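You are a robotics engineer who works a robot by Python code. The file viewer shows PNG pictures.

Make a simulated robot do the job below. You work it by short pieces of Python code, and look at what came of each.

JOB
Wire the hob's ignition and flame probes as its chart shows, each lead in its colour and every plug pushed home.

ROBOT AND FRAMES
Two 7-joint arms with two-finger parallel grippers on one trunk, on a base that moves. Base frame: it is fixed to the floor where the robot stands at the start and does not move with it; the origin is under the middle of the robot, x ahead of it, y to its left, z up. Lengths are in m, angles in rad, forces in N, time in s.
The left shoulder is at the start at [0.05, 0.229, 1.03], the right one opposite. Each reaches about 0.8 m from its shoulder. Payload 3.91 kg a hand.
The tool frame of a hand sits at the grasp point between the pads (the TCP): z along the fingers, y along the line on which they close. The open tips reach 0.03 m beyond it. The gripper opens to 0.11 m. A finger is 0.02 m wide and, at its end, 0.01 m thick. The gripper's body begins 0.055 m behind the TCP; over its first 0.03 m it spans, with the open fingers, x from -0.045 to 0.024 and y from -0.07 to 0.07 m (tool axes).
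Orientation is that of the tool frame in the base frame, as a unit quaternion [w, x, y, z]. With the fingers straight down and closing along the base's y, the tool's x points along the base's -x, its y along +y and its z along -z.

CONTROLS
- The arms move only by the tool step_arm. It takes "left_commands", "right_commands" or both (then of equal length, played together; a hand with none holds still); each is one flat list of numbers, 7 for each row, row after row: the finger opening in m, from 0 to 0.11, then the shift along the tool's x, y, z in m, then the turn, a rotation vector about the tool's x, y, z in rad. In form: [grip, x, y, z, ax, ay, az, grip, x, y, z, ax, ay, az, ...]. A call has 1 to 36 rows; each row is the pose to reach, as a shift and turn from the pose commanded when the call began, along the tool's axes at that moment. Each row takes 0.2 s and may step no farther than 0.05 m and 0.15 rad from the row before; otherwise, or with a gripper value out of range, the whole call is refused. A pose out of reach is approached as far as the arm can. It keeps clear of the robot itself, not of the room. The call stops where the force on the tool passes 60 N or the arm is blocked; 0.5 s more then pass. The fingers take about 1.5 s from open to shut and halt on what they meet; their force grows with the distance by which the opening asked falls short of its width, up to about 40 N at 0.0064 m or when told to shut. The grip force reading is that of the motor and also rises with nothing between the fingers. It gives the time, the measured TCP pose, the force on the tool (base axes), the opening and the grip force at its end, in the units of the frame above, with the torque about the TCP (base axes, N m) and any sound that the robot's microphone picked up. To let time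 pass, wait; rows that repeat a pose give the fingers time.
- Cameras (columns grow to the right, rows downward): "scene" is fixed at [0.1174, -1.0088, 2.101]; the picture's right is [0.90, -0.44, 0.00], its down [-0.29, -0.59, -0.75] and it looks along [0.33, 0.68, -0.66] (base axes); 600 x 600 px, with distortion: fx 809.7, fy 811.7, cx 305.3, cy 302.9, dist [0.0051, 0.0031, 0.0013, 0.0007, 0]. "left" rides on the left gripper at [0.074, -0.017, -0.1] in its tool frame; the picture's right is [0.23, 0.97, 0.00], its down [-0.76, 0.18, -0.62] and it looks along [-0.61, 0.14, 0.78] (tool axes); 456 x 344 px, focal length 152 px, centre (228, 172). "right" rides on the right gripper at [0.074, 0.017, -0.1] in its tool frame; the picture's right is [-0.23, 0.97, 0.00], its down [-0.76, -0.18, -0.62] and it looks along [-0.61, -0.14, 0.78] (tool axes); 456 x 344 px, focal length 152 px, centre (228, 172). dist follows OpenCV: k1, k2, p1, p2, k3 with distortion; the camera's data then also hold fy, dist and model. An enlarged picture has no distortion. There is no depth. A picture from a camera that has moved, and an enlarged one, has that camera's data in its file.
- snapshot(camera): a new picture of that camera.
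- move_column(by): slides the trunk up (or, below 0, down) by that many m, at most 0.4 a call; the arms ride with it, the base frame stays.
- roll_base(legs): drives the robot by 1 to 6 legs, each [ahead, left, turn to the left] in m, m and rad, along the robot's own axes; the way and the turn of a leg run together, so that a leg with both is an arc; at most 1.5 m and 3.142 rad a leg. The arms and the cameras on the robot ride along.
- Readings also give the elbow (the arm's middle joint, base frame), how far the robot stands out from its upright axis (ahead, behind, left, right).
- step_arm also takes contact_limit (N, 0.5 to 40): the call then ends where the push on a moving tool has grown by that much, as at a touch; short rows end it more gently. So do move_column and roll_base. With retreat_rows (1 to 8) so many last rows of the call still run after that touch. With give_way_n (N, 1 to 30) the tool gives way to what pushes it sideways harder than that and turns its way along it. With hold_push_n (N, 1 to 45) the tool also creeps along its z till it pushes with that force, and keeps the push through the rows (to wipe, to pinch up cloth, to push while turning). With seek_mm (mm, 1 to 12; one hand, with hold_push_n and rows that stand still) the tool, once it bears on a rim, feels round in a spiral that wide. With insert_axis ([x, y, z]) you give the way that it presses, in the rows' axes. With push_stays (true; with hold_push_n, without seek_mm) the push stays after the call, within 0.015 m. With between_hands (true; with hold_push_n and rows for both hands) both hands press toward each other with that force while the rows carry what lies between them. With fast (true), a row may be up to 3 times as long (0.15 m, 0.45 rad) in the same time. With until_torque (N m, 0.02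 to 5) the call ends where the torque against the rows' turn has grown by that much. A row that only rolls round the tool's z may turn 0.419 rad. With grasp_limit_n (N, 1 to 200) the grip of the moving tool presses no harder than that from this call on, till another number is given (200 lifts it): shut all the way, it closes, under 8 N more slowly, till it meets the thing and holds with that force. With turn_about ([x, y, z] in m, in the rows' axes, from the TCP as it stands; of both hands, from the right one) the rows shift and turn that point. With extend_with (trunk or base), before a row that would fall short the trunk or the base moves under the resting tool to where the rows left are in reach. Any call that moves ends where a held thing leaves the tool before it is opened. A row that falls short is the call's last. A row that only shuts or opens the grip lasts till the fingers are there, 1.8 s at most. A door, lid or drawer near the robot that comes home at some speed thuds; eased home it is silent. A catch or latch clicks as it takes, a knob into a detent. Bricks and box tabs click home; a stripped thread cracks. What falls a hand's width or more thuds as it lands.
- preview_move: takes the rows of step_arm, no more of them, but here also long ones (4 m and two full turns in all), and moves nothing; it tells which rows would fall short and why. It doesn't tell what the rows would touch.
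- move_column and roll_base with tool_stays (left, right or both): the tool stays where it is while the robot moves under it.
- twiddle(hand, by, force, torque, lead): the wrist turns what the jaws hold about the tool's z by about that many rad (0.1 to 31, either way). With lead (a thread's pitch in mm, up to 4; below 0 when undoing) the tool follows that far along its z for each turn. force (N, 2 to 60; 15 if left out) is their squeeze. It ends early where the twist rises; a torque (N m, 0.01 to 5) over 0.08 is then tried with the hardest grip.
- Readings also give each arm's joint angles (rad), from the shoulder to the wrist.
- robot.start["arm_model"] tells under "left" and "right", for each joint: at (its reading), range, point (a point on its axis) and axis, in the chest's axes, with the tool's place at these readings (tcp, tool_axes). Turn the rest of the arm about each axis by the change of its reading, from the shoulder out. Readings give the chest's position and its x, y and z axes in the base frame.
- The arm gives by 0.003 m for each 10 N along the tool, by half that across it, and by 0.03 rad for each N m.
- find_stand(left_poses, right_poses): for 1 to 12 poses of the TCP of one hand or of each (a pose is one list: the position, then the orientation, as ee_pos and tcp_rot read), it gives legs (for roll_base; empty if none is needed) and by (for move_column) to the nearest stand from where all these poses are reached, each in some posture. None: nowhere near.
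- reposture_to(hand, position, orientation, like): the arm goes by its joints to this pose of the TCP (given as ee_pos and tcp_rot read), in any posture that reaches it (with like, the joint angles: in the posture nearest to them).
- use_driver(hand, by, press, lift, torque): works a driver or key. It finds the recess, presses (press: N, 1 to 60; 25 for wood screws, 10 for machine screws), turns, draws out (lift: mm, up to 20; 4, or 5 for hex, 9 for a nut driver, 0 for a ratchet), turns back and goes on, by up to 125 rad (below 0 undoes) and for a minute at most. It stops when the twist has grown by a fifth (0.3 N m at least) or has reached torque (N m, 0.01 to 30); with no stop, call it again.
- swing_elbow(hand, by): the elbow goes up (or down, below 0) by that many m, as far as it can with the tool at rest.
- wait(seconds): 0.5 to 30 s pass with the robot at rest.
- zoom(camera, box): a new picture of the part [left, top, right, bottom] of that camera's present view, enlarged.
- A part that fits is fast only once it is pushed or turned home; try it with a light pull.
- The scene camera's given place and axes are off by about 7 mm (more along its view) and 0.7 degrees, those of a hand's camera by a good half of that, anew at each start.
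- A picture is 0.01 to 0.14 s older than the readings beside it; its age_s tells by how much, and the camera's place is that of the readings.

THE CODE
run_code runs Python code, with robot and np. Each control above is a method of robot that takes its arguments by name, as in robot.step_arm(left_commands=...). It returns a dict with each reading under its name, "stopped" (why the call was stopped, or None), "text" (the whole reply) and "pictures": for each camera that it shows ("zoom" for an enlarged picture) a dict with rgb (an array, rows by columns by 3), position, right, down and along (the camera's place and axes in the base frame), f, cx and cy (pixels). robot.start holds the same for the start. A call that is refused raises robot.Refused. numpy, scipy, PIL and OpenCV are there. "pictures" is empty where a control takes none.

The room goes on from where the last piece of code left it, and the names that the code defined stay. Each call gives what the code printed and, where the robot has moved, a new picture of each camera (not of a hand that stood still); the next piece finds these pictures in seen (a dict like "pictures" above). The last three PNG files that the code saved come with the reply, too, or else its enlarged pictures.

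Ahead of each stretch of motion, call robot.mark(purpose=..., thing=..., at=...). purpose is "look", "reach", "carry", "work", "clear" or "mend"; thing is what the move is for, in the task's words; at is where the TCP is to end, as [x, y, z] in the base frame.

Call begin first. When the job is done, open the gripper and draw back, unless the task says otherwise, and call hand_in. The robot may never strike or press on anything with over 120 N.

Request:
begin()

```text
The code runs in /workdir/runs/start0.
time: 0.0
left_ee_pos: [0.319, 0.3489, 1.0908]
left_tcp_rot: [0.001, 0.0, 1.0, -0.001]
left_contact_force: [-1.3, -0.3, 0.3]
left_ft_torque: [-0.01, -0.02, -0.03]
left_gripper_width: 0.1099
left_grip_force: 0.1
left_joint angles: [0.037, 2.149, 0.454, 1.901, 2.292, -1.773, 0.534]
left_elbow: [0.0641, 0.4849, 1.2059]
right_ee_pos: [0.5018, -0.0775, 1.109]
right_tcp_rot: [-0.001, 0.0, 1.0, 0.0]
right_contact_force: [-0.4, -0.7, -0.5]
right_ft_torque: [-0.01, -0.04, -0.02]
right_gripper_width: 0.1099
right_grip_force: 0.2
right_joint angles: [2.025, 0.229, -1.405, 1.054, -1.292, 2.011, -2.217]
right_elbow: [0.3207, -0.2818, 1.1679]
trunk travel left (down, up): [-0.25, 0.253]
robot x, y, heading: [0.0014, -0.0005, -0.001]
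stands out: [0.549, 0.295, 0.558, 0.349]
chest position: [0.0003, -0.0005, 1.0311]
chest axes: [[1.0, 0.0, 0.0], [0.0, 1.0, 0.0], [0.0, 0.0, 1.0]]
at 0 s; pictures: scene, right, left
```

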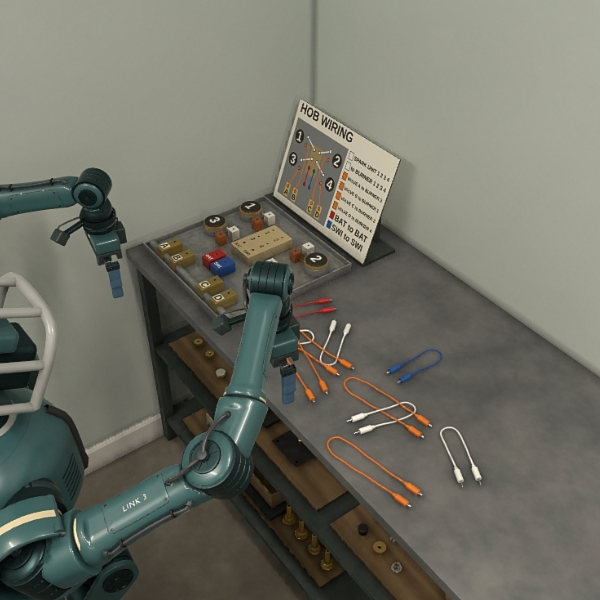

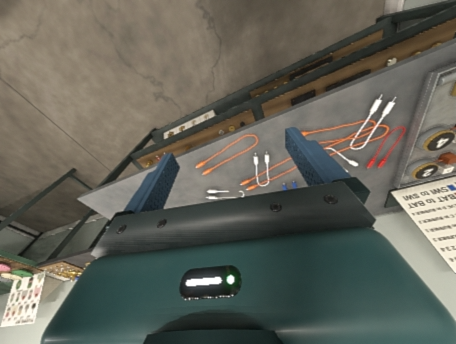

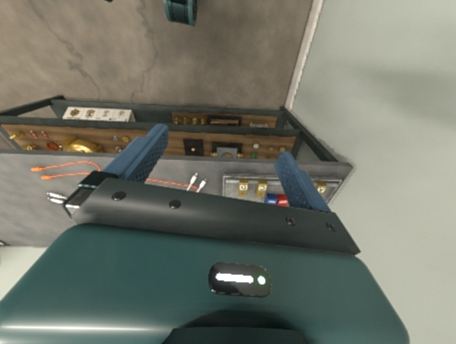

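```python
from PIL import Image
import json
def sv(p,name):
    Image.fromarray(p['rgb']).save(name)
z1=robot.zoom(camera='scene',box=[270,95,410,265])['pictures']['zoom']
z2=robot.zoom(camera='scene',box=[135,175,355,340])['pictures']['zoom']
z3=robot.zoom(camera='scene',box=[270,280,500,520])['pictures']['zoom']
for z in (z1,z2,z3): print({k:(v if k!='rgb' else v.shape) for k,v in z.items()})
print({k:v for k,v in robot.start.items() if k not in('pictures','text')})
print({c:{k:(v if k!='rgb' else v.shape) for k,v in p.items()} for c,p in robot.start['pictures'].items()})
```

```text
{'position': array([ 0.1174, -1.0088,  2.101 ]), 'right': array([ 0.8998, -0.4363,  0.    ]), 'down': array([-0.2867, -0.5913, -0.7537]), 'along': array([ 0.3288,  0.6782, -0.6572]), 'f': 2862.6, 'cx': 177.4, 'cy': 733.6, 'age_s': 0.047, 'rgb': (600, 600, 3)}
{'position': array([ 0.1174, -1.0088,  2.101 ]), 'right': array([ 0.8998, -0.4363,  0.    ]), 'down': array([-0.2867, -0.5913, -0.7537]), 'along': array([ 0.3288,  0.6782, -0.6572]), 'f': 2207.4, 'cx': 464.3, 'cy': 423.6, 'age_s': 0.047, 'rgb': (600, 600, 3)}
{'position': array([ 0.1174, -1.0088,  2.101 ]), 'right': array([ 0.8998, -0.4363,  0.    ]), 'down': array([-0.2867, -0.5913, -0.7537]), 'along': array([ 0.3288,  0.6782, -0.6572]), 'f': 2031.3, 'cx': 100.1, 'cy': 57.3, 'age_s': 0.047, 'rgb': (600, 600, 3)}
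{'stopped': None, 'time': 0.0, 'left_ee_pos': [0.319, 0.3489, 1.0908], 'left_tcp_rot': [0.001, 0.0, 1.0, -0.001], 'left_contact_force': [-1.3, -0.3, 0.3], 'left_ft_torque': [-0.01, -0.02, -0.03], 'left_gripper_width': 0.1099, 'left_grip_force': 0.1, 'left_joint angles': [0.037, 2.149, 0.454, 1.901, 2.292, -1.773, 0.534], 'left_elbow': [0.0641, 0.4849, 1.2059], 'right_ee_pos': [0.5018, -0.0775, 1.109], 'right_tcp_rot': [-0.001, 0.0, 1.0, 0.0], 'right_contact_force': [-0.4, -0.7, -0.5], 'right_ft_torque': [-0.01, -0.04, -0.02], 'right_gripper_width': 0.1099, 'right_grip_force': 0.2, 'right_joint angles': [2.025, 0.229, -1.405, 1.054, -1.292, 2.011, -2.217], 'right_elbow': [0.3207, -0.2818, 1.1679], 'trunk travel left (down, up)': [-0.25, 0.253], 'robot x, y, heading': [0.0014, -0.0005, -0.001], 'stands out': [0.549, 0.295, 0.558, 0.349], 'chest position': [0.0003, -0.0005, 1.0311], 'chest axes': [[1.0, 0.0, 0.0], [0.0, 1.0, 0.0], [0.0, 0.0, 1.0]], 'arm_model': {'left': {'at': [0.0363, 2.14937, 0.45361, 1.89979, 2.29092, -1.77325, 0.53372], 'range': [[-1.15192, 2.96706], [-0.40143, 2.56563], [-2.56563, 2.56563], [0.03491, 2.51327], [-2.86234, 2.86234], [-2.00713, 2.00713], [-3.00197, 3.00197]], 'point': [[0.05, 0.1646, 0.0], [0.05, 0.229, 0.0], [0.0482, 0.3069, 0.0508], [0.0615, 0.4838, 0.1774], [0.1479, 0.4503, 0.2096], [0.3201, 0.3489, 0.2507], [0.3201, 0.3489, 0.1957]], 'axis': [[0.0, -1.0, 0.0], [0.9993, 0.0, 0.0363], [0.0199, -0.8373, -0.5465], [0.4652, 0.4915, -0.7362], [-0.8439, 0.4973, -0.2013], [-0.5076, -0.8616, -0.0002], [-0.0002, -0.0001, 1.0]], 'slides': [False, False, False, False, False, False, False], 'tcp': [0.3201, 0.3489, 0.0607], 'tool_axes': [[-1.0, -0.0014, -0.0002], [-0.0014, 1.0, 0.0001], [0.0002, 0.0001, -1.0]]}, 'right': {'at': [2.02423, 0.22934, -1.40464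, 1.05453, -1.29207, 2.00992, -2.21622], 'range': [[-1.15192, 2.96706], [-0.40143, 2.56563], [-2.56563, 2.56563], [0.03491, 2.51327], [-2.86234, 2.86234], [-2.00713, 2.00713], [-3.00197, 3.00197]], 'point': [[0.05, -0.1646, 0.0], [0.05, -0.229, 0.0], [0.1314, -0.2501, 0.0397], [0.324, -0.2803, 0.1372], [0.3902, -0.2243, 0.183], [0.5012, -0.0768, 0.2697], [0.5012, -0.0768, 0.2147]], 'axis': [[0.0, -1.0, 0.0], [0.438, 0.0, -0.899], [0.8754, -0.2274, 0.4265], [-0.4658, -0.1611, 0.8701], [0.5444, 0.723, 0.4253], [-0.7988, 0.6015, 0.0], [0.0001, 0.0001, -1.0]], 'slides': [False, False, False, False, False, False, False], 'tcp': [0.5013, -0.0768, 0.0797], 'tool_axes': [[-1.0, 0.0, -0.0001], [0.0, 1.0, 0.0001], [0.0001, 0.0001, -1.0]]}}}
{'scene': {'position': array([ 0.1174, -1.0088,  2.101 ]), 'right': array([ 0.8998, -0.4363,  0.    ]), 'down': array([-0.2867, -0.5913, -0.7537]), 'along': array([ 0.3288,  0.6782, -0.6572]), 'f': 809.7, 'cx': 305.3, 'cy': 302.9, 'fy': 811.7, 'dist': array([0.0051, 0.0031, 0.0013, 0.0007, 0.    ]), 'model': 'radial', 'age_s': 0.047, 'rgb': (600, 600, 3)}, 'right': {'position': array([ 0.4273, -0.0605,  1.2106]), 'right': array([0.2285, 0.9735, 0.    ]), 'down': array([ 0.7608, -0.1786,  0.624 ]), 'along': array([ 0.6074, -0.1425, -0.7815]), 'f': 152.1, 'cx': 228.0, 'cy': 172.0, 'age_s': 0.04, 'rgb': (344, 456, 3)}, 'left': {'position': array([0.247 , 0.3312, 1.1913]), 'right': array([-2.282e-01,  9.736e-01,  1.000e-04]), 'down': array([0.761 , 0.1784, 0.6237]), 'along': array([ 0.6072,  0.1425, -0.7817]), 'f': 152.1, 'cx': 228.0, 'cy': 172.0, 'age_s': 0.043, 'rgb': (344, 456, 3)}}
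at 0 s; pictures: 002_zoom.png, 003_zoom.png, 004_zoom.png
```

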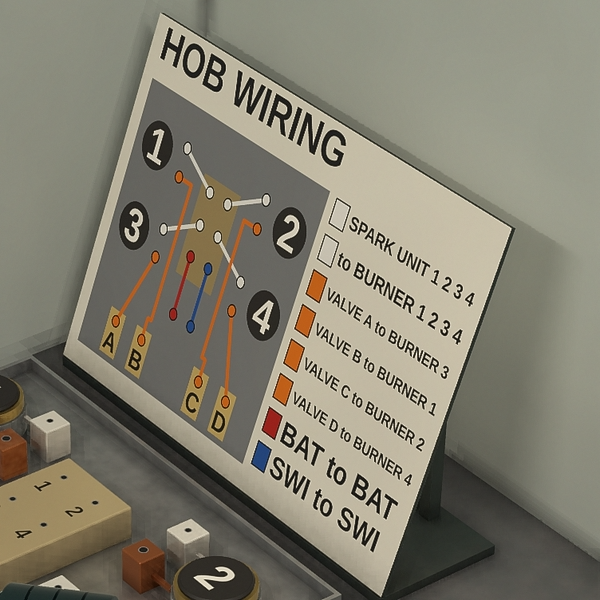

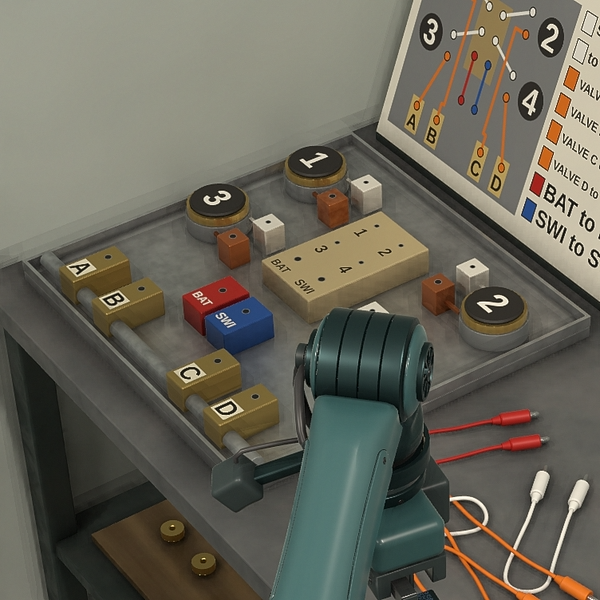

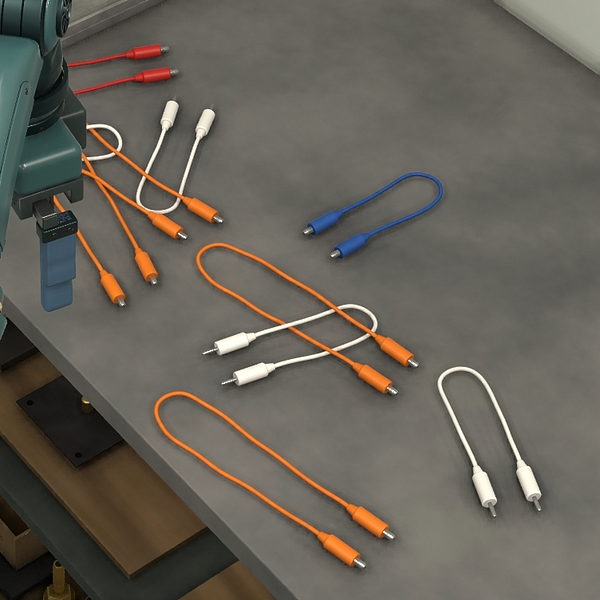

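```python
Z={}
def zm(cam,box,name=None):
    p=robot.zoom(camera=cam,box=box)['pictures']['zoom']
    if name: Z[name]=p
    return p
zm('scene',[150,215,250,315],'h1');zm('scene',[205,190,305,290],'h2');zm('scene',[280,120,380,220],'chart')
```

```text
at 0 s; pictures: 005_zoom.png, 006_zoom.png, 007_zoom.png
```

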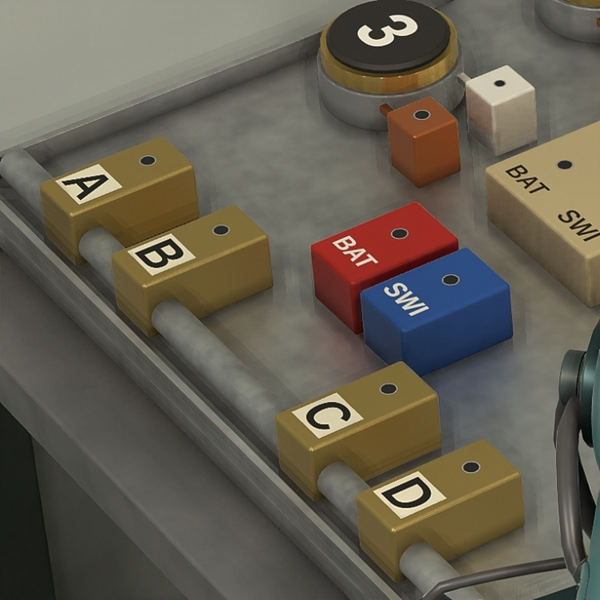

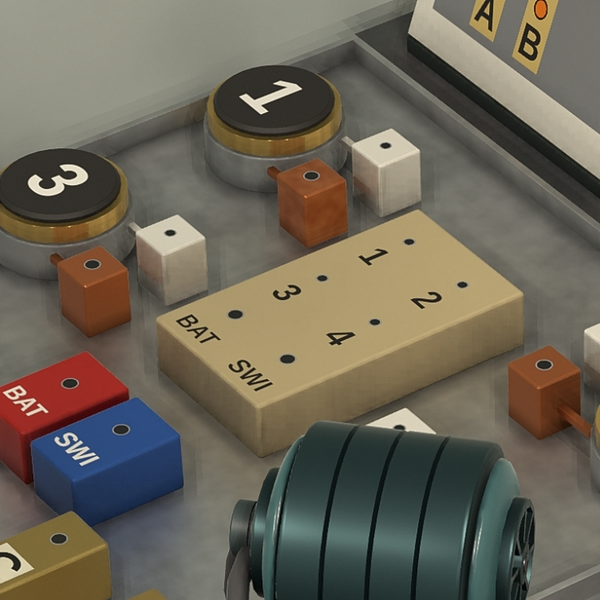

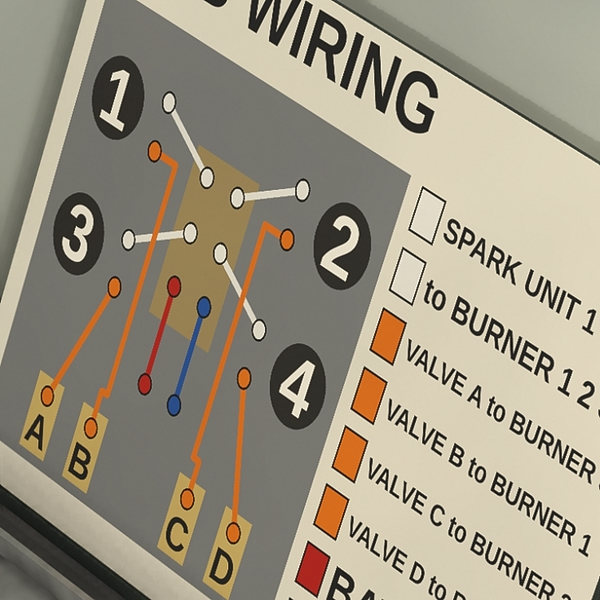

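```python
zm('scene',[275,285,375,405],'l1');zm('scene',[340,340,450,450],'l2');zm('scene',[385,415,495,525],'l3')
```

```text
at 0 s; pictures: 008_zoom.png, 009_zoom.png, 010_zoom.png
```

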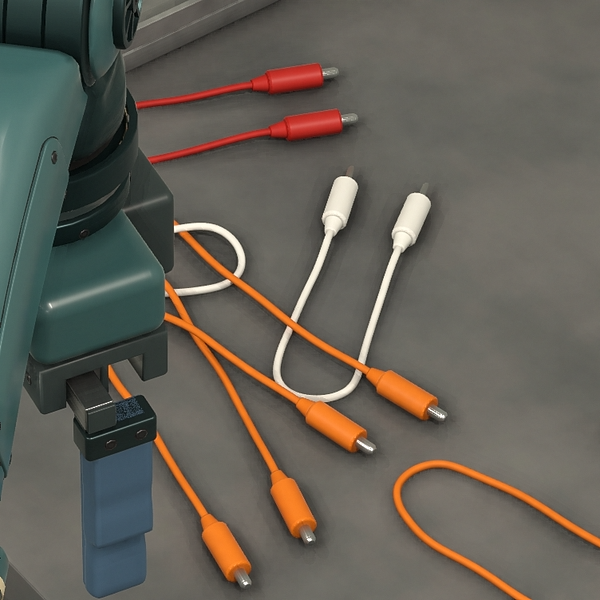

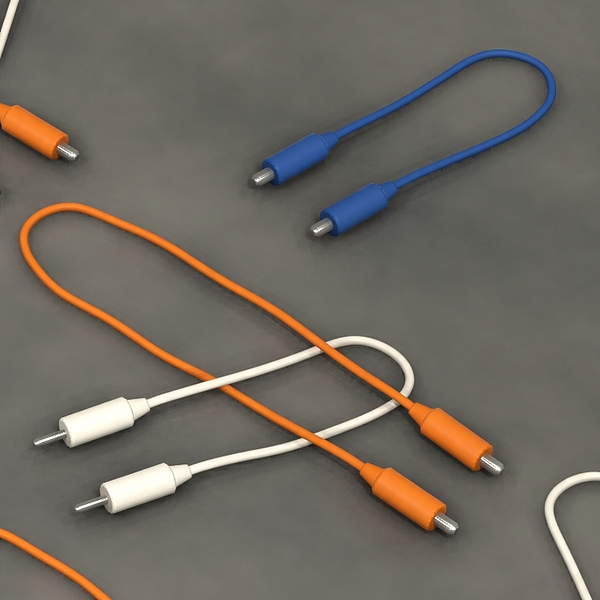

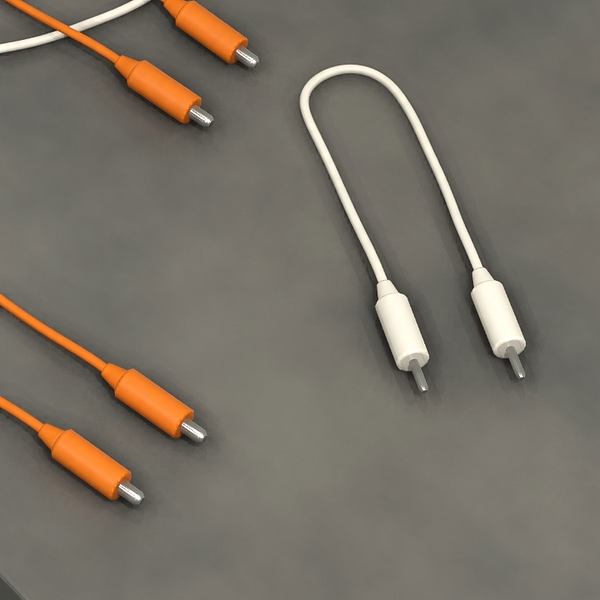

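```python
zm('right',[290,70,456,210],'r1');zm('right',[180,110,330,220],'r2');zm('left',[180,130,350,230],'lf1')
```

```text
at 0 s; pictures: 011_zoom.png, 012_zoom.png, 013_zoom.png
```

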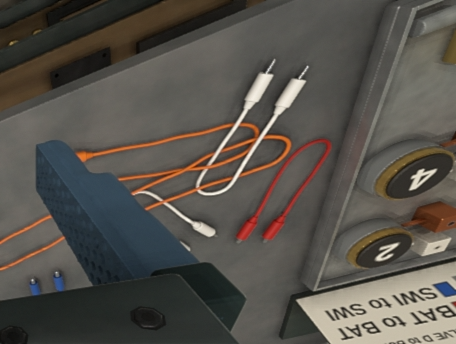

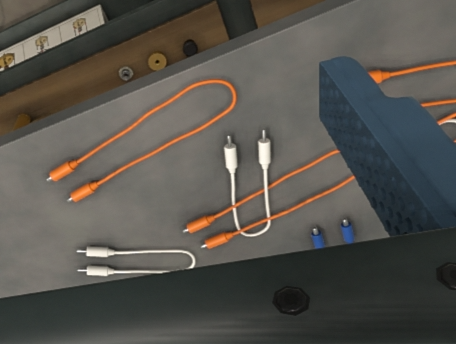

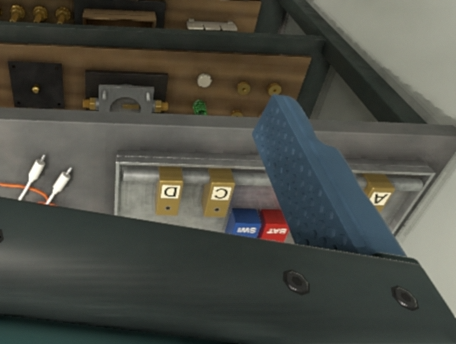

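```python
def ray(p,u,v):
    d=np.array(p['along'])+np.array(p['right'])*(u-p['cx'])/p['f']+np.array(p['down'])*(v-p['cy'])/p.get('fy',p['f'])
    return np.array(p['position'],float),d/np.linalg.norm(d)
def onz(p,u,v,z):
    o,d=ray(p,u,v); return o+d*(z-o[2])/d[2]
def tri(*obs):
    A=np.zeros((3,3));b=np.zeros(3);R=[]
    for p,u,v in obs:
        o,d=ray(p,u,v);M=np.eye(3)-np.outer(d,d);A+=M;b+=M@o;R.append((o,M))
    x=np.linalg.solve(A,b)
    return x,[float(np.linalg.norm(M@(x-o))) for o,M in R]
def proj(p,X):
    d=np.array(X)-p['position'];zz=d@p['along']
    return np.array([p['cx']+p['f']*(d@p['right'])/zz,p['cy']+p.get('fy',p['f'])*(d@p['down'])/zz])
np.set_printoptions(precision=4,suppress=True,linewidth=160)
print(tri((Z['l2'],97,421),(Z['r2'],265,152)))
print(tri((Z['l2'],138,488),(Z['r2'],231,157)))
print(tri((Z['l2'],408,496),(Z['r2'],200,224)))
print(tri((Z['l2'],455,438),(Z['r2'],218,240)))
print(tri((Z['l3'],92,464),(Z['r2'],62,171)))
print(tri((Z['l3'],154,402),(Z['r2'],83,191)))
print(tri((Z['l3'],401,330),(Z['r2'],97,251)))
print(tri((Z['l3'],498,317),(Z['r2'],97,271)))
print(tri((Z['l1'],297,78),(Z['r1'],273,227)))
print(tri((Z['l1'],313,124),(Z['r1'],247,228)))
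print('C',tri((Z['h1'],388,389),(Z['lf1'],217,209)))
print('D',tri((Z['h1'],471,467),(Z['lf1'],168,208)))
print('white',tri((Z['r1'],258,88),(Z['lf1'],36,170)),tri((Z['r1'],290,93),(Z['lf1'],61,181)))
```

```text
(array([0.7427, 0.003 , 0.7503]), [0.011642345210529283, 0.011642345210529422])
(array([ 0.7399, -0.0363,  0.7517]), [0.011357121879172191, 0.01135712187917216])
(array([ 0.8304, -0.0894,  0.7585]), [0.011964674579631612, 0.011964674579631737])
(array([ 0.863 , -0.0712,  0.7593]), [0.0127756928945005, 0.012775692894500486])
(array([ 0.7119, -0.2334,  0.7588]), [0.008547490518739648, 0.008547490518739327])
(array([ 0.7468, -0.219 ,  0.7582]), [0.00881349423182459, 0.0088134942318245])
(array([ 0.8454, -0.232 ,  0.7629]), [0.010287914809456187, 0.010287914809456018])
(array([ 0.8807, -0.2431,  0.765 ]), [0.011022767429925725, 0.01102276742992604])
(array([0.829 , 0.3611, 0.7825]), [0.015561126915141967, 0.015561126915141913])
(array([0.8234, 0.3294, 0.78  ]), [0.01574613497814835, 0.015746134978148155])
C (array([0.6127, 0.5362, 0.7953]), [0.013226608761132188, 0.013226608761132297])
D (array([0.6252, 0.4707, 0.7964]), [0.012795302343198672, 0.012795302343198887])
white (array([0.6268, 0.2937, 0.7838]), [0.002275099936814407, 0.0022750999368143805]) (array([0.6399, 0.3288, 0.7839]), [0.0028989138200042697, 0.0028989138200041097])
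at 0 s; pictures: none, as the robot has not moved
```

```python
zm('scene',[45,205,145,305],'gl');zm('scene',[235,310,335,410],'gr');zm('scene',[205,255,345,405],'gr2')
for s,nm in (('left','gl'),('right','gr')):
    P=np.array(robot.start[s+'_ee_pos'])
    for dy in(-.065,-.055,.055,.065):
        print(s,dy,[proj(Z[nm],P+[dx,dy,-.03]) for dx in(-.01,.01)])
```

```text
left -0.065 [array([389.9489, 481.5563]), array([448.3066, 464.8946])]
left -0.055 [array([381.8233, 464.3766]), array([439.9718, 447.8529])]
left 0.055 [array([296.709 , 284.4221]), array([352.6497, 269.3102])]
left 0.065 [array([289.3393, 268.8405]), array([345.0873, 253.8479])]
right -0.065 [array([277.5409, 487.8461]), array([341.1623, 465.2852])]
right -0.055 [array([262.9892, 464.5841]), array([326.3699, 442.2423])]
right 0.055 [array([111.8203, 222.929 ]), array([172.6612, 202.8018])]
right 0.065 [array([ 98.8383, 202.1763]), array([159.4576, 182.2339])]
at 0 s; pictures: 014_zoom.png, 015_zoom.png, 016_zoom.png
```

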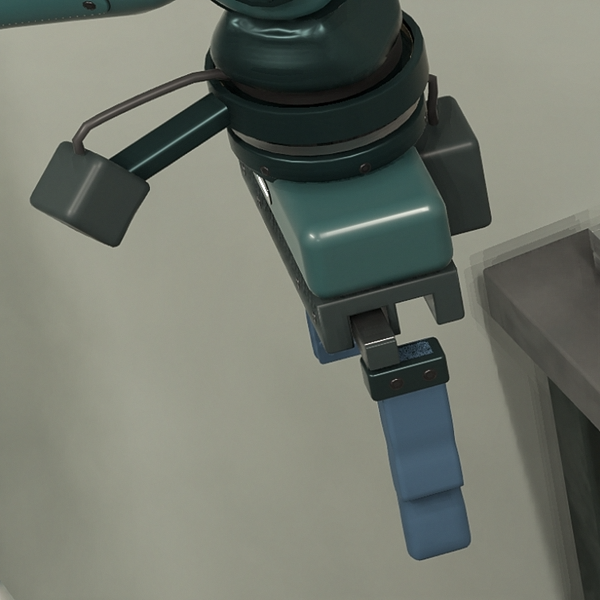

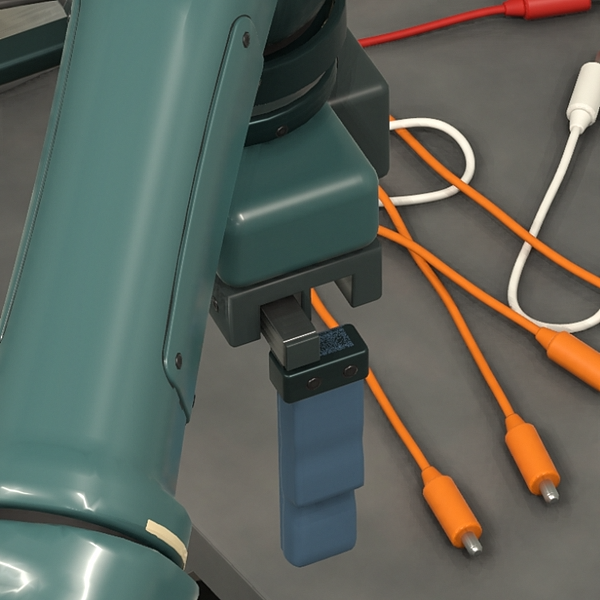

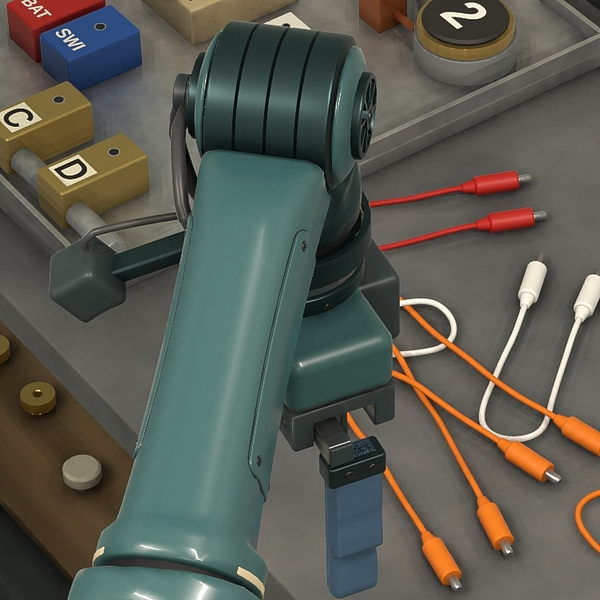

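```python
zm('right',[110,140,210,216],'rfa');zm('right',[265,120,365,196],'rfb');zm('left',[95,115,195,191],'lfa')
```

```text
at 0 s; pictures: 017_zoom.png, 018_zoom.png, 019_zoom.png
```

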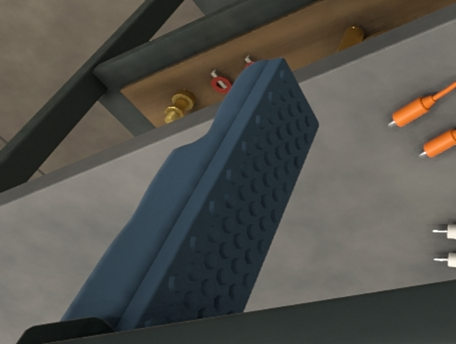

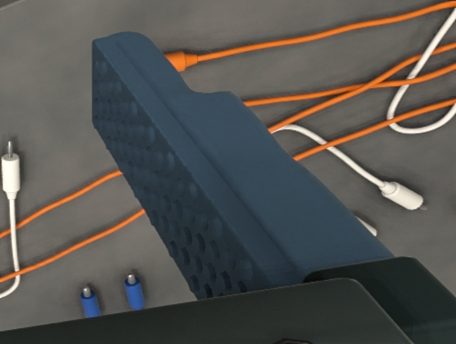

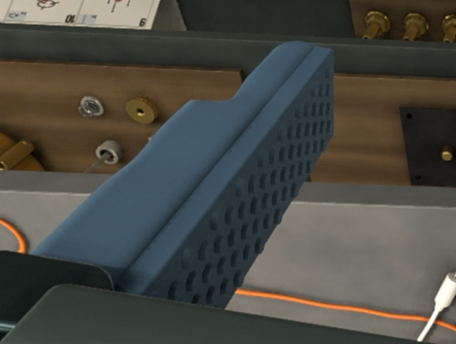

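```python
from scipy.spatial.transform import Rotation as Rot
from scipy.optimize import least_squares
import cv2
def q2R(q): return Rot.from_quat([q[1],q[2],q[3],q[0]]).as_matrix()
def R2q(R):
    q=Rot.from_matrix(R).as_quat(); return [float(q[3]),float(q[0]),float(q[1]),float(q[2])]
zm('left',[250,135,350,211],'lfb')
for s,nms in (('right',('rfa','rfb')),('left',('lfa','lfb'))):
    P=np.array(robot.start[s+'_ee_pos']);R=q2R(robot.start[s+'_tcp_rot'])
    for nm,dy in zip(nms,(-.055,.055)):
        print(nm,Z[nm]['f'],[proj(Z[nm],P+R@[dx,dy,.03]) for dx in(.01,-.01)])
    p=Z[nms[0]]
    print(R.T@(p['position']-P),R.T@p['right'],R.T@p['down'],R.T@p['along'])
    print(repr(p['position'].tolist()),p['right'].tolist())
def crop(p,box,name,scale=3,pts=None):
    im=p['rgb'] if isinstance(p,dict) else p
    x0,y0,x1,y1=[int(b) for b in box]
    c=cv2.resize(im[y0:y1,x0:x1],None,fx=scale,fy=scale,interpolation=cv2.INTER_CUBIC)
    if name: Image.fromarray(c).save(name)
    return c
g=lambda im:(255*(im/255.)**0.6).astype(np.uint8)
a=[g(crop(Z[n],b,None,3)) for n,b in (('rfa',[250,30,350,160]),('rfb',[60,20,160,150]),('lfa',[270,25,370,155]))]
Image.fromarray(np.hstack(a)).save('a.png')
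sv(Z['lfb'],'b.png')
```

```text
rfa 688.4 [array([285.4235,  53.3602]), array([323.1061, 123.7401])]
rfb 688.4 [array([94.917 , 34.4251]), array([ 94.7196, 121.1917])]
[ 0.0747  0.017  -0.1015] [-0.2285  0.9735 -0.0005] [-0.7596 -0.1786 -0.6255] [-0.609  -0.1425  0.7803]
[0.4273, -0.0605, 1.2106] [0.2285, 0.9735, 0.0]
lfa 688.4 [array([344.5962,  48.9994]), array([344.5732, 137.968 ])]
lfb 688.4 [array([161.3581,  69.9022]), array([122.6416, 141.8655])]
[ 0.0718 -0.0179 -0.1006] [ 0.2282  0.9736 -0.0025] [-0.7622  0.1772 -0.6225] [-0.6056  0.1441  0.7826]
[0.247, 0.3312, 1.1913] [-0.2282, 0.9736, 0.0001]
at 0 s; pictures: a.png, b.png
```

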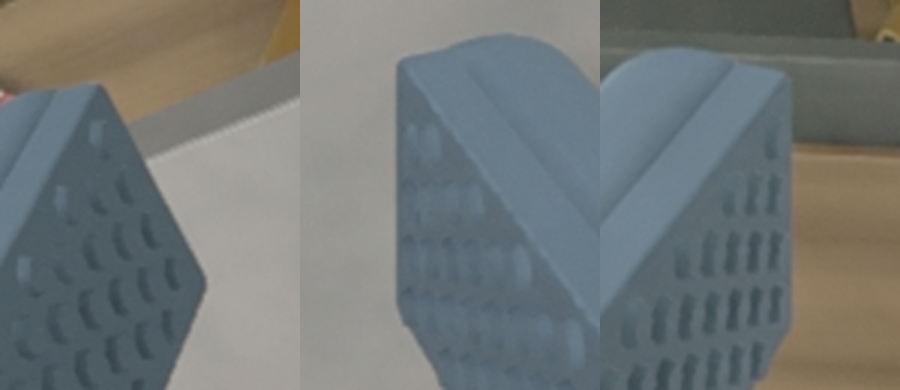

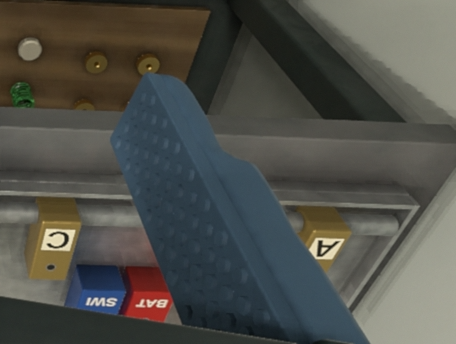

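```python
MNT={}
for s,sg in(('left',-1),('right',1)):
    ph=np.radians(13.21)*sg
    rad=np.array([np.cos(ph),np.sin(ph),0]);rt=np.array([-np.sin(ph),np.cos(ph),0])
    al=-0.6239*rad+np.array([0,0,.7815]);al/=np.linalg.norm(al);dn=np.cross(al,rt)
    MNT[s]=(np.array([.074,.0174*sg,-.1]),np.column_stack([rt,dn,al]))
def camR(p):
    M=np.column_stack([p['right'],p['down'],p['along']]);U,_,V=np.linalg.svd(M);return U@V
def tool_from_pic(p,s):
    t,C=MNT[s];R=camR(p)@C.T;return np.array(p['position'])-R@t,R
CAL={c:np.zeros(6) for c in('scene','left','right')}
def fix(p,c,cal=None):
    cal=CAL[c] if cal is None else cal
    C=camR(p);q=dict(p);q['position']=np.array(p['position'])+C@cal[:3]
    C=C@Rot.from_rotvec(cal[3:]).as_matrix();q['right'],q['down'],q['along']=C.T
    return q
for k in ('h1','h2','chart','l1','l2','l3','gl','gr','gr2'): Z[k]['cam']='scene'
for k in ('r1','r2','rfa','rfb'): Z[k]['cam']='right'
for k in ('lf1','lfa','lfb'): Z[k]['cam']='left'
def zm(cam,box,name=None):
    p=robot.zoom(camera=cam,box=[float(b) for b in box])['pictures']['zoom'];p['cam']=cam
    if name: Z[name]=p
    return p
def F(p): 
    if isinstance(p,str): p=Z[p]
    return fix(p,p['cam'])
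TL=tool_from_pic(Z['lfa'],'left');TR=tool_from_pic(Z['rfa'],'right');print(TL,TR)
known=[('rfa',283,57,TR,[.01,-.055,.03],2),('rfa',319,125,TR,[-.01,-.055,.03],2),('rfb',92,39,TR,[.01,.055,.03],2),('rfb',92,123,TR,[-.01,.055,.03],2),
('lfa',333,48,TL,[.01,-.055,.03],2),('lfa',333,137,TL,[-.01,-.055,.03],2),('lfb',149,72,TL,[.01,.055,.03],2),('lfb',110,141,TL,[-.01,.055,.03],2),
('gl',441,553,TL,[0,-.0635,.029],4),('gr',323,558,TR,[0,-.0635,.029],4)]
obs={'pW2a':[('l2',97,421),('r2',265,152)],'pW2b':[('l2',138,488),('r2',231,157)],'pO3a':[('l2',408,496),('r2',200,224)],'pO3b':[('l2',455,438),('r2',218,240)],
'pO4a':[('l3',92,464),('r2',62,171),('rfa',411,112)],'pO4b':[('l3',154,402),('r2',83,191),('rfa',441,142)],'pW3a':[('l3',401,330),('r2',97,251)],'pW3b':[('l3',498,317),('r2',97,271)],
'pRa':[('l1',297,78),('r1',273,227)],'pRb':[('l1',313,124),('r1',247,228)],'pW4a':[('l1',340,202),('r1',204,229),('rfb',404,196)],
'pW1a':[('r1',258,88),('lf1',36,170)],'pW1b':[('r1',290,93),('lf1',61,181)],
'C':[('h1',388,389),('lf1',217,209),('lfb',51,267)],'D':[('h1',471,467),('lf1',168,208)],'b2':[('h2',544,364),('r1',440,214)]}
del obs['b2']
ids=list(obs)
def unpack(x):
    cal={c:x[6*i:6*i+6] for i,c in enumerate(('scene','left','right'))};return cal,x[18],x[19:].reshape(-1,3)
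def res(x):
    cal,zp,X=unpack(x);r=[]
    for c,(sp,sr) in (('scene',(.007,.01)),('left',(.002,.005)),('right',(.002,.005))):
        r+=list(cal[c][:3]/sp)+list(cal[c][3:]/sr)
    PP={k:fix(p,p['cam'],cal[p['cam']]) for k,p in Z.items()}
    for k,u,v,T,l,sg in known: r+=list((proj(PP[k],T[0]+T[1]@l)-[u,v])/sg)
    for i,n in enumerate(ids):
        for k,u,v in obs[n]: r+=list((proj(PP[k],X[i])-[u,v])/(2 if Z[k]['cam']=='scene' else 1))
        if n[0]=='p': r.append((X[i][2]-zp)/.0005)
    return np.array(r)
x0=np.r_[np.zeros(18),.78,np.concatenate([tri(*[(Z[k],u,v) for k,u,v in obs[n]])[0] for n in ids])]
sol=least_squares(res,x0,x_scale=.001);cal,zp,X=unpack(sol.x)
print(sol.cost,cal,zp,np.sqrt(np.diag(np.linalg.inv(sol.jac.T@sol.jac)))[:19])
for n,x in zip(ids,X):print(n,x)
CAL.update({c:v.copy() for c,v in cal.items()})
```

```text
(array([0.321 , 0.3486, 1.0913]), array([[-1.    ,  0.0003, -0.0003],
       [ 0.0003,  1.    ,  0.    ],
       [ 0.0003,  0.    , -1.    ]])) (array([ 0.5013, -0.0779,  1.1106]), array([[-1., -0.,  0.],
       [-0.,  1.,  0.],
       [-0.,  0., -1.]]))
10.790262318847233 {'scene': array([ 0.0003, -0.007 , -0.0013,  0.0131, -0.0035,  0.0008]), 'left': array([ 0.0017,  0.001 ,  0.    , -0.0059,  0.0015, -0.0023]), 'right': array([-0.0003,  0.0004, -0.0013,  0.0022,  0.0027, -0.0005])} 0.7868543146095537 [0.0044 0.0041 0.0051 0.0026 0.0028 0.0027 0.0007 0.0005 0.0005 0.003  0.0039 0.003  0.0005 0.0005 0.0006 0.0032 0.0028 0.002  0.0017]
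pW2a [0.7284 0.0042 0.7869]
pW2b [ 0.7263 -0.033   0.7869]
pO3a [ 0.8185 -0.0823  0.7868]
pO3b [ 0.8509 -0.0646  0.7868]
pO4a [ 0.7031 -0.2214  0.7869]
pO4b [ 0.7367 -0.2081  0.7868]
pW3a [ 0.8359 -0.2201  0.7869]
pW3b [ 0.8717 -0.2309  0.7869]
pRa [0.8376 0.3835 0.7868]
pRb [0.8294 0.3482 0.7868]
pW4a [0.8162 0.2909 0.7869]
pW1a [0.6266 0.2961 0.7868]
pW1b [0.6397 0.3314 0.7868]
C [0.6041 0.5359 0.8263]
D [0.6168 0.4731 0.8258]
at 0 s; pictures: none, as the robot has not moved
```

```python
sock_px={'A':('h1',147.5,160),'B':('h1',221,230),'C':('h1',388,389),'D':('h1',471,467),'bat':('h1',400,233),'swi':('h1',451,280),
'o3':('h2',92,264),'w3':('h2',170,233),'o1':('h2',311.5,176),'w1':('h2',385.5,145.5),'s1':('h2',409,241.5),'s2':('h2',462.5,284.5),'s3':('h2',322,278),'s4':('h2',375,322),
'sbat':('h2',235,314),'sswi':('h2',287.5,359),'o2':('h2',544,364),'w4':('h2',400,427)}
zm('scene',[255,215,355,315],'h3')
SK={k:onz(F(n),u,v,.826) for k,(n,u,v) in sock_px.items()}
for k in SK: print(k,SK[k])
def rect(p,x0,x1,y0,y1,z,res=.001):
    # picture with +x up, +y left
    xs=np.arange(x1,x0,-res);ys=np.arange(y1,y0,-res)
    XX,YY=np.meshgrid(xs,ys,indexing='ij');d=np.stack([XX,YY,np.full_like(XX,z)],-1)-p['position']
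    zz=d@p['along'];u=p['cx']+p['f']*(d@p['right'])/zz;v=p['cy']+p.get('fy',p['f'])*(d@p['down'])/zz
    u[zz<0]=-10
    return cv2.remap(p['rgb'],u.astype(np.float32),v.astype(np.float32),cv2.INTER_LINEAR)
def grid(im,x1,y1,res,step=.1):
    im=im.copy();h,w=im.shape[:2]
    for x in np.arange(np.floor(x1/step)*step,x1-h*res,-step):
        r=int(round((x1-x)/res));cv2.line(im,(0,r),(8,r),(0,255,255),1);cv2.putText(im,'%.2f'%x,(10,r+4),0,.35,(0,255,255),1)
    for y in np.arange(np.floor(y1/step)*step,y1-w*res,-step):
        c=int(round((y1-y)/res));cv2.line(im,(c,h-8),(c,h),(0,255,255),1);cv2.putText(im,'%.2f'%y,(c-14,h-12),0,.35,(0,255,255),1)
    return im
def mosaic(boxes,x0,x1,y0,y1,z,res=.001,cam='scene'):
    out=None
    for b in boxes:
        im=rect(F(zm(cam,b)),x0,x1,y0,y1,z,res)
        if out is None: out=im
        else:
            m=cv2.erode((im.sum(2)>0).astype(np.uint8),np.ones((5,5)))>0;out[m]=im[m]
    return grid(out,x1,y1,res)
im=mosaic([[100,150,600,600],[120,170,320,370],[250,200,450,400],[300,340,500,540]],.5,1.2,-.35,1.0,.785)
Image.fromarray(im).save('a.png');sv(Z['h3'],'b.png')
```

```text
A [0.566  0.7374 0.826 ]
B [0.5782 0.6733 0.826 ]
C [0.6043 0.5363 0.826 ]
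D [0.6167 0.4728 0.826 ]
bat [0.6482 0.6368 0.826 ]
swi [0.6559 0.5953 0.826 ]
o3 [0.6892 0.7163 0.826 ]
w3 [0.7301 0.7235 0.826 ]
o1 [0.8062 0.7373 0.826 ]
w1 [0.8472 0.7452 0.826 ]
s1 [0.8255 0.6695 0.826 ]
s2 [0.8336 0.6284 0.826 ]
s3 [0.7786 0.6607 0.826 ]
s4 [0.7866 0.6195 0.826 ]
sbat [0.7328 0.6524 0.826 ]
sswi [0.7408 0.6111 0.826 ]
o2 [0.841  0.5581 0.826 ]
w4 [0.7654 0.5441 0.826 ]
at 0 s; pictures: a.png, b.png
```

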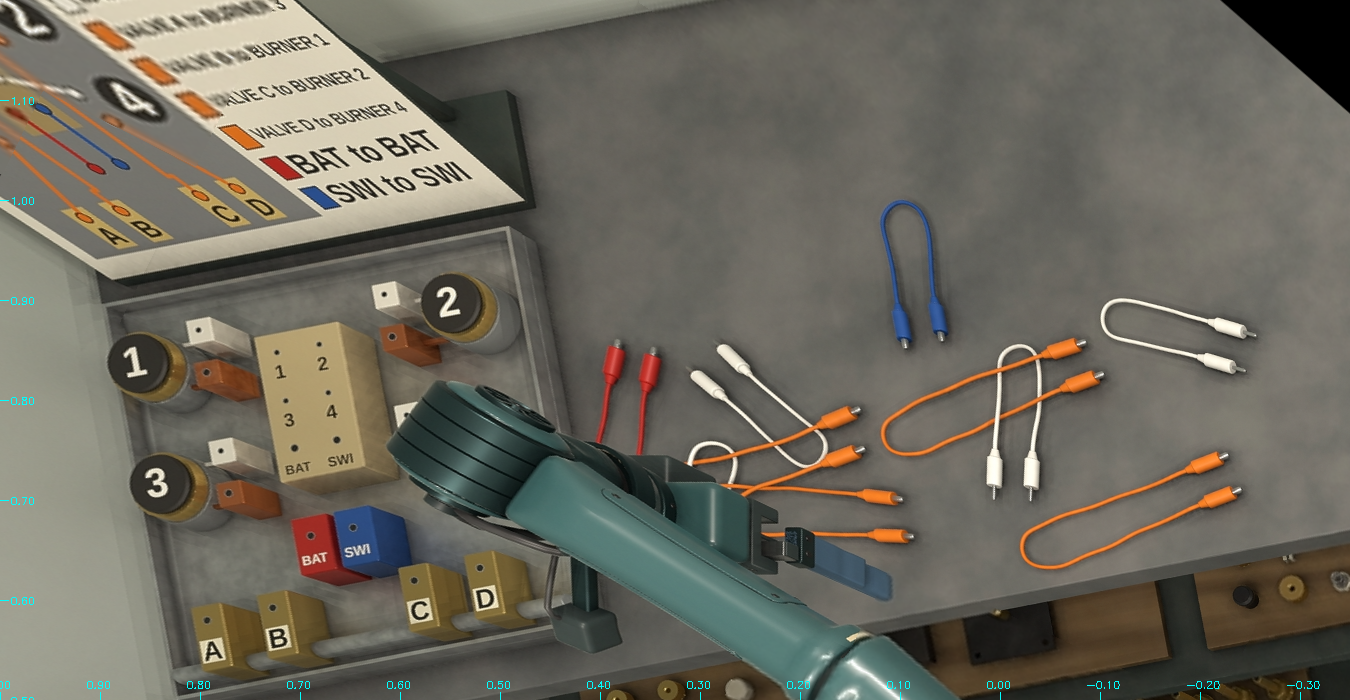

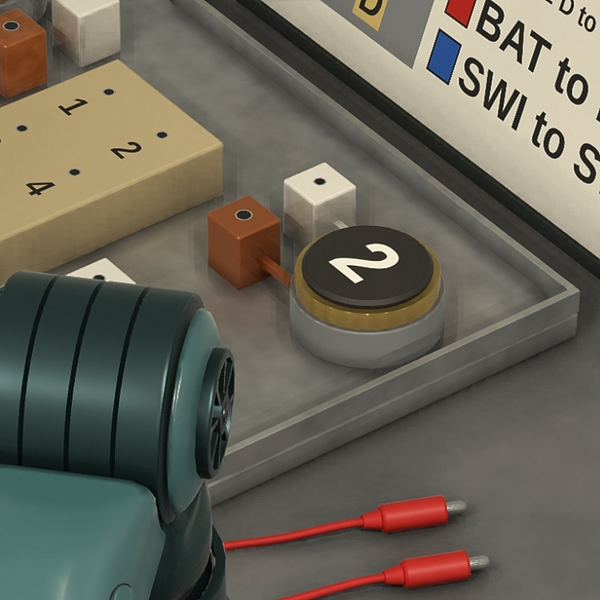

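```python
zm('scene',[0,380,220,600],'base');zm('scene',[110,180,330,330],'wall');zm('left',[120,0,400,211],'lw')
```

```text
at 0 s; pictures: 026_zoom.png, 027_zoom.png, 028_zoom.png
```

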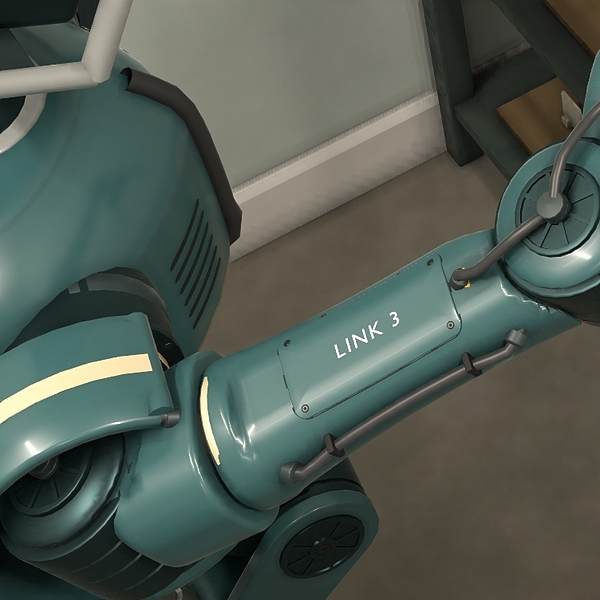

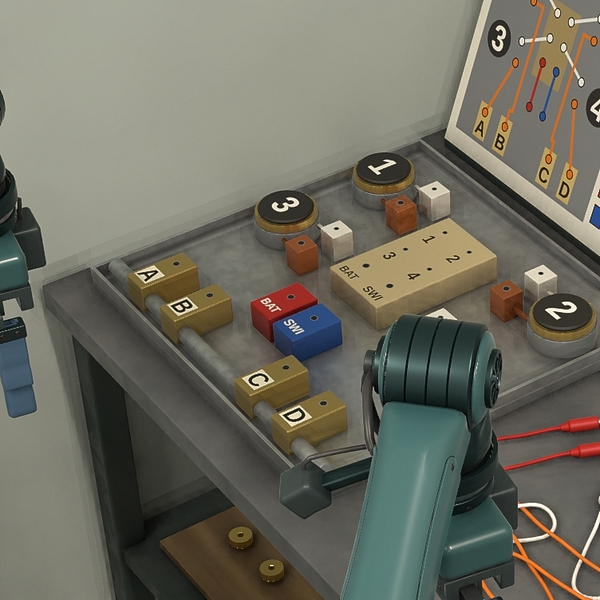

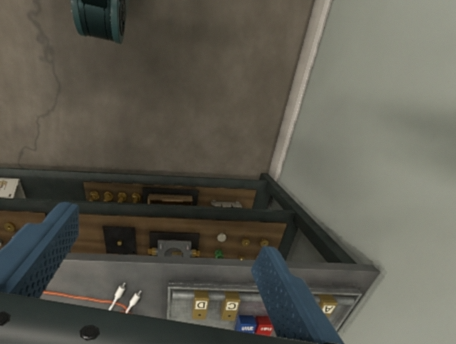

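```python
SK['w2']=onz(F('h3'),320,181,.826)
PSI=np.radians(10.85);U=np.array([np.cos(PSI),np.sin(PSI),0]);V=np.array([-np.sin(PSI),np.cos(PSI),0]);ZZ=np.array([0,0,1.])
def b(P): return np.array([P@U,P@V,P[2]])
def w(u,v,z): return u*U+v*V+z*ZZ
for k in SK: print(k,b(SK[k]))
print('bench corner',b(onz(F('wall'),44,286,.78)),b(onz(F('lw'),381,269,.78)))
print('bench edge',b(onz(F('lw'),60,259,.78)),b(onz(F('r2'),5,148,.78)))
print('skirting foot',b(onz(F('base'),230,263,0)),b(onz(F('base'),445,150,0)),b(onz(F('lw'),270,174,0)),b(onz(F('lw'),313,2,0)))
print('wheel',onz(F('lw'),98,40,0.05),onz(F('lw'),74,35,0.05),onz(F('lw'),124,38,0.05))
S0=dict(robot.start['pictures']['scene']);S0['cam']='scene'
print('chart foot',b(onz(F(S0),274,196,.79)),b(onz(F(S0),363,263,.79)))
print('tray',b(onz(F('wall'),91,268,.8)),b(onz(F('wall'),419,142,.8)),b(onz(F('h3'),580,288,.8)))
# chart top right corner: same v as its foot
o,d=ray(F(S0),400,159);vv=b(onz(F(S0),363,263,.79))[1];t=(vv-o@V)/(d@V);print('chart top',b(o+t*d))
AM=robot.start['arm_model']
def fk(s,q):
    m=AM[s];R=np.eye(3);t=np.zeros(3);pts=[];axs=[]
    for i in range(7):
        p=np.array(m['point'][i]);a=np.array(m['axis'][i]);a=a/np.linalg.norm(a)
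        pts.append(R@p+t);axs.append(R@a)
        Ri=cv2.Rodrigues(a*(q[i]-m['at'][i]))[0]
        t=t+R@(p-Ri@p);R=R@Ri
    return R@np.array(m['tcp'])+t,R@np.array(m['tool_axes']).T,np.array(pts),np.array(axs)
for s in('left','right'):
    P,R,pts,ax=fk(s,np.zeros(7));print(s,P,R,pts,ax,sep='\n')
```

```text
A [0.6947 0.6176 0.826 ]
B [0.6946 0.5525 0.826 ]
C [0.6944 0.413  0.826 ]
D [0.6947 0.3483 0.826 ]
bat [0.7565 0.5034 0.826 ]
swi [0.7563 0.4612 0.826 ]
o3 [0.8117 0.5738 0.826 ]
w3 [0.8532 0.5731 0.826 ]
o1 [0.9306 0.5723 0.826 ]
w1 [0.9724 0.5724 0.826 ]
s1 [0.9368 0.5021 0.826 ]
s2 [0.9369 0.4602 0.826 ]
s3 [0.8891 0.5023 0.826 ]
s4 [0.8892 0.4603 0.826 ]
sbat [0.8425 0.5028 0.826 ]
sswi [0.8425 0.4607 0.826 ]
o2 [0.9311 0.3898 0.826 ]
w4 [0.8541 0.3903 0.826 ]
w2 [0.9727 0.3894 0.826 ]
bench corner [0.5964 0.7222 0.78  ] [0.5901 0.7163 0.78  ]
bench edge [0.5939 0.061  0.78  ] [ 0.5998 -0.3948  0.78  ]
skirting foot [0.322  0.7224 0.    ] [0.6098 0.7233 0.    ] [0.6223 0.727  0.    ] [0.0895 0.716  0.    ]
wheel [0.2065 0.057  0.05  ] [ 0.2126 -0.0203  0.05  ] [0.1817 0.1406 0.05  ]
chart foot [1.0674 0.6869 0.79  ] [1.0707 0.2771 0.79  ]
tray [0.638  0.6952 0.8   ] [1.0315 0.6885 0.8   ] [1.0381 0.2852 0.8   ]
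chart top [1.1752 0.2771 1.0688]
left
[ 0.05    0.229  -0.8001]
[[-1.     -0.     -0.0001]
 [-0.      1.      0.    ]
 [ 0.0001  0.     -1.    ]]
[[ 0.05    0.1646  0.    ]
 [ 0.05    0.229   0.    ]
 [ 0.05    0.229  -0.093 ]
 [ 0.07    0.229  -0.31  ]
 [ 0.05    0.229  -0.4061]
 [ 0.0501  0.229  -0.6101]
 [ 0.0501  0.229  -0.6651]]
[[ 0.     -1.      0.    ]
 [ 1.      0.      0.    ]
 [ 0.      0.      1.    ]
 [-0.     -1.      0.0001]
 [-0.      0.      1.    ]
 [-0.0001 -1.     -0.    ]
 [ 0.0001 -0.      1.    ]]
right
[ 0.0501 -0.2291 -0.8   ]
[[-1.      0.0001  0.    ]
 [ 0.0001  1.     -0.0001]
 [-0.     -0.0001 -1.    ]]
[[ 0.05   -0.1646  0.    ]
 [ 0.05   -0.229   0.    ]
 [ 0.05   -0.229  -0.093 ]
 [ 0.07   -0.229  -0.3101]
 [ 0.05   -0.229  -0.4061]
 [ 0.05   -0.229  -0.61  ]
 [ 0.0501 -0.229  -0.665 ]]
[[ 0.     -1.      0.    ]
 [-1.      0.      0.0001]
 [-0.0001 -0.0001 -1.    ]
 [-0.     -1.      0.0001]
 [ 0.     -0.0001 -1.    ]
 [-0.0001 -1.      0.0001]
 [ 0.     -0.0001 -1.    ]]
at 0 s; pictures: none, as the robot has not moved
```

```python
zm('left',[60,0,260,150],'lb');zm('scene',[40,500,140,600],'kn');zm('right',[0,0,456,344],'rb')
print(tri((F('lw'),98,20),(F('base'),325,520)))
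print(proj(F(S0),[0.3,0,0.2]),proj(F(S0),[0.3,0.25,0.2]),proj(F('lb'),[0.3,0,0.2]),proj(F('lb'),[0.2,0,0.2]),proj(F('lb'),[0.2,0.25,0.2]))
```

```text
(array([0.1802, 0.1368, 0.3832]), [0.004866152978769756, 0.004866152978769791])
[195.7417 637.0745] [163.7057 555.6991] [228.7548  96.9395] [226.7077  33.1413] [349.9178  72.2834]
at 0 s; pictures: 029_zoom.png, 030_zoom.png, 031_zoom.png
```

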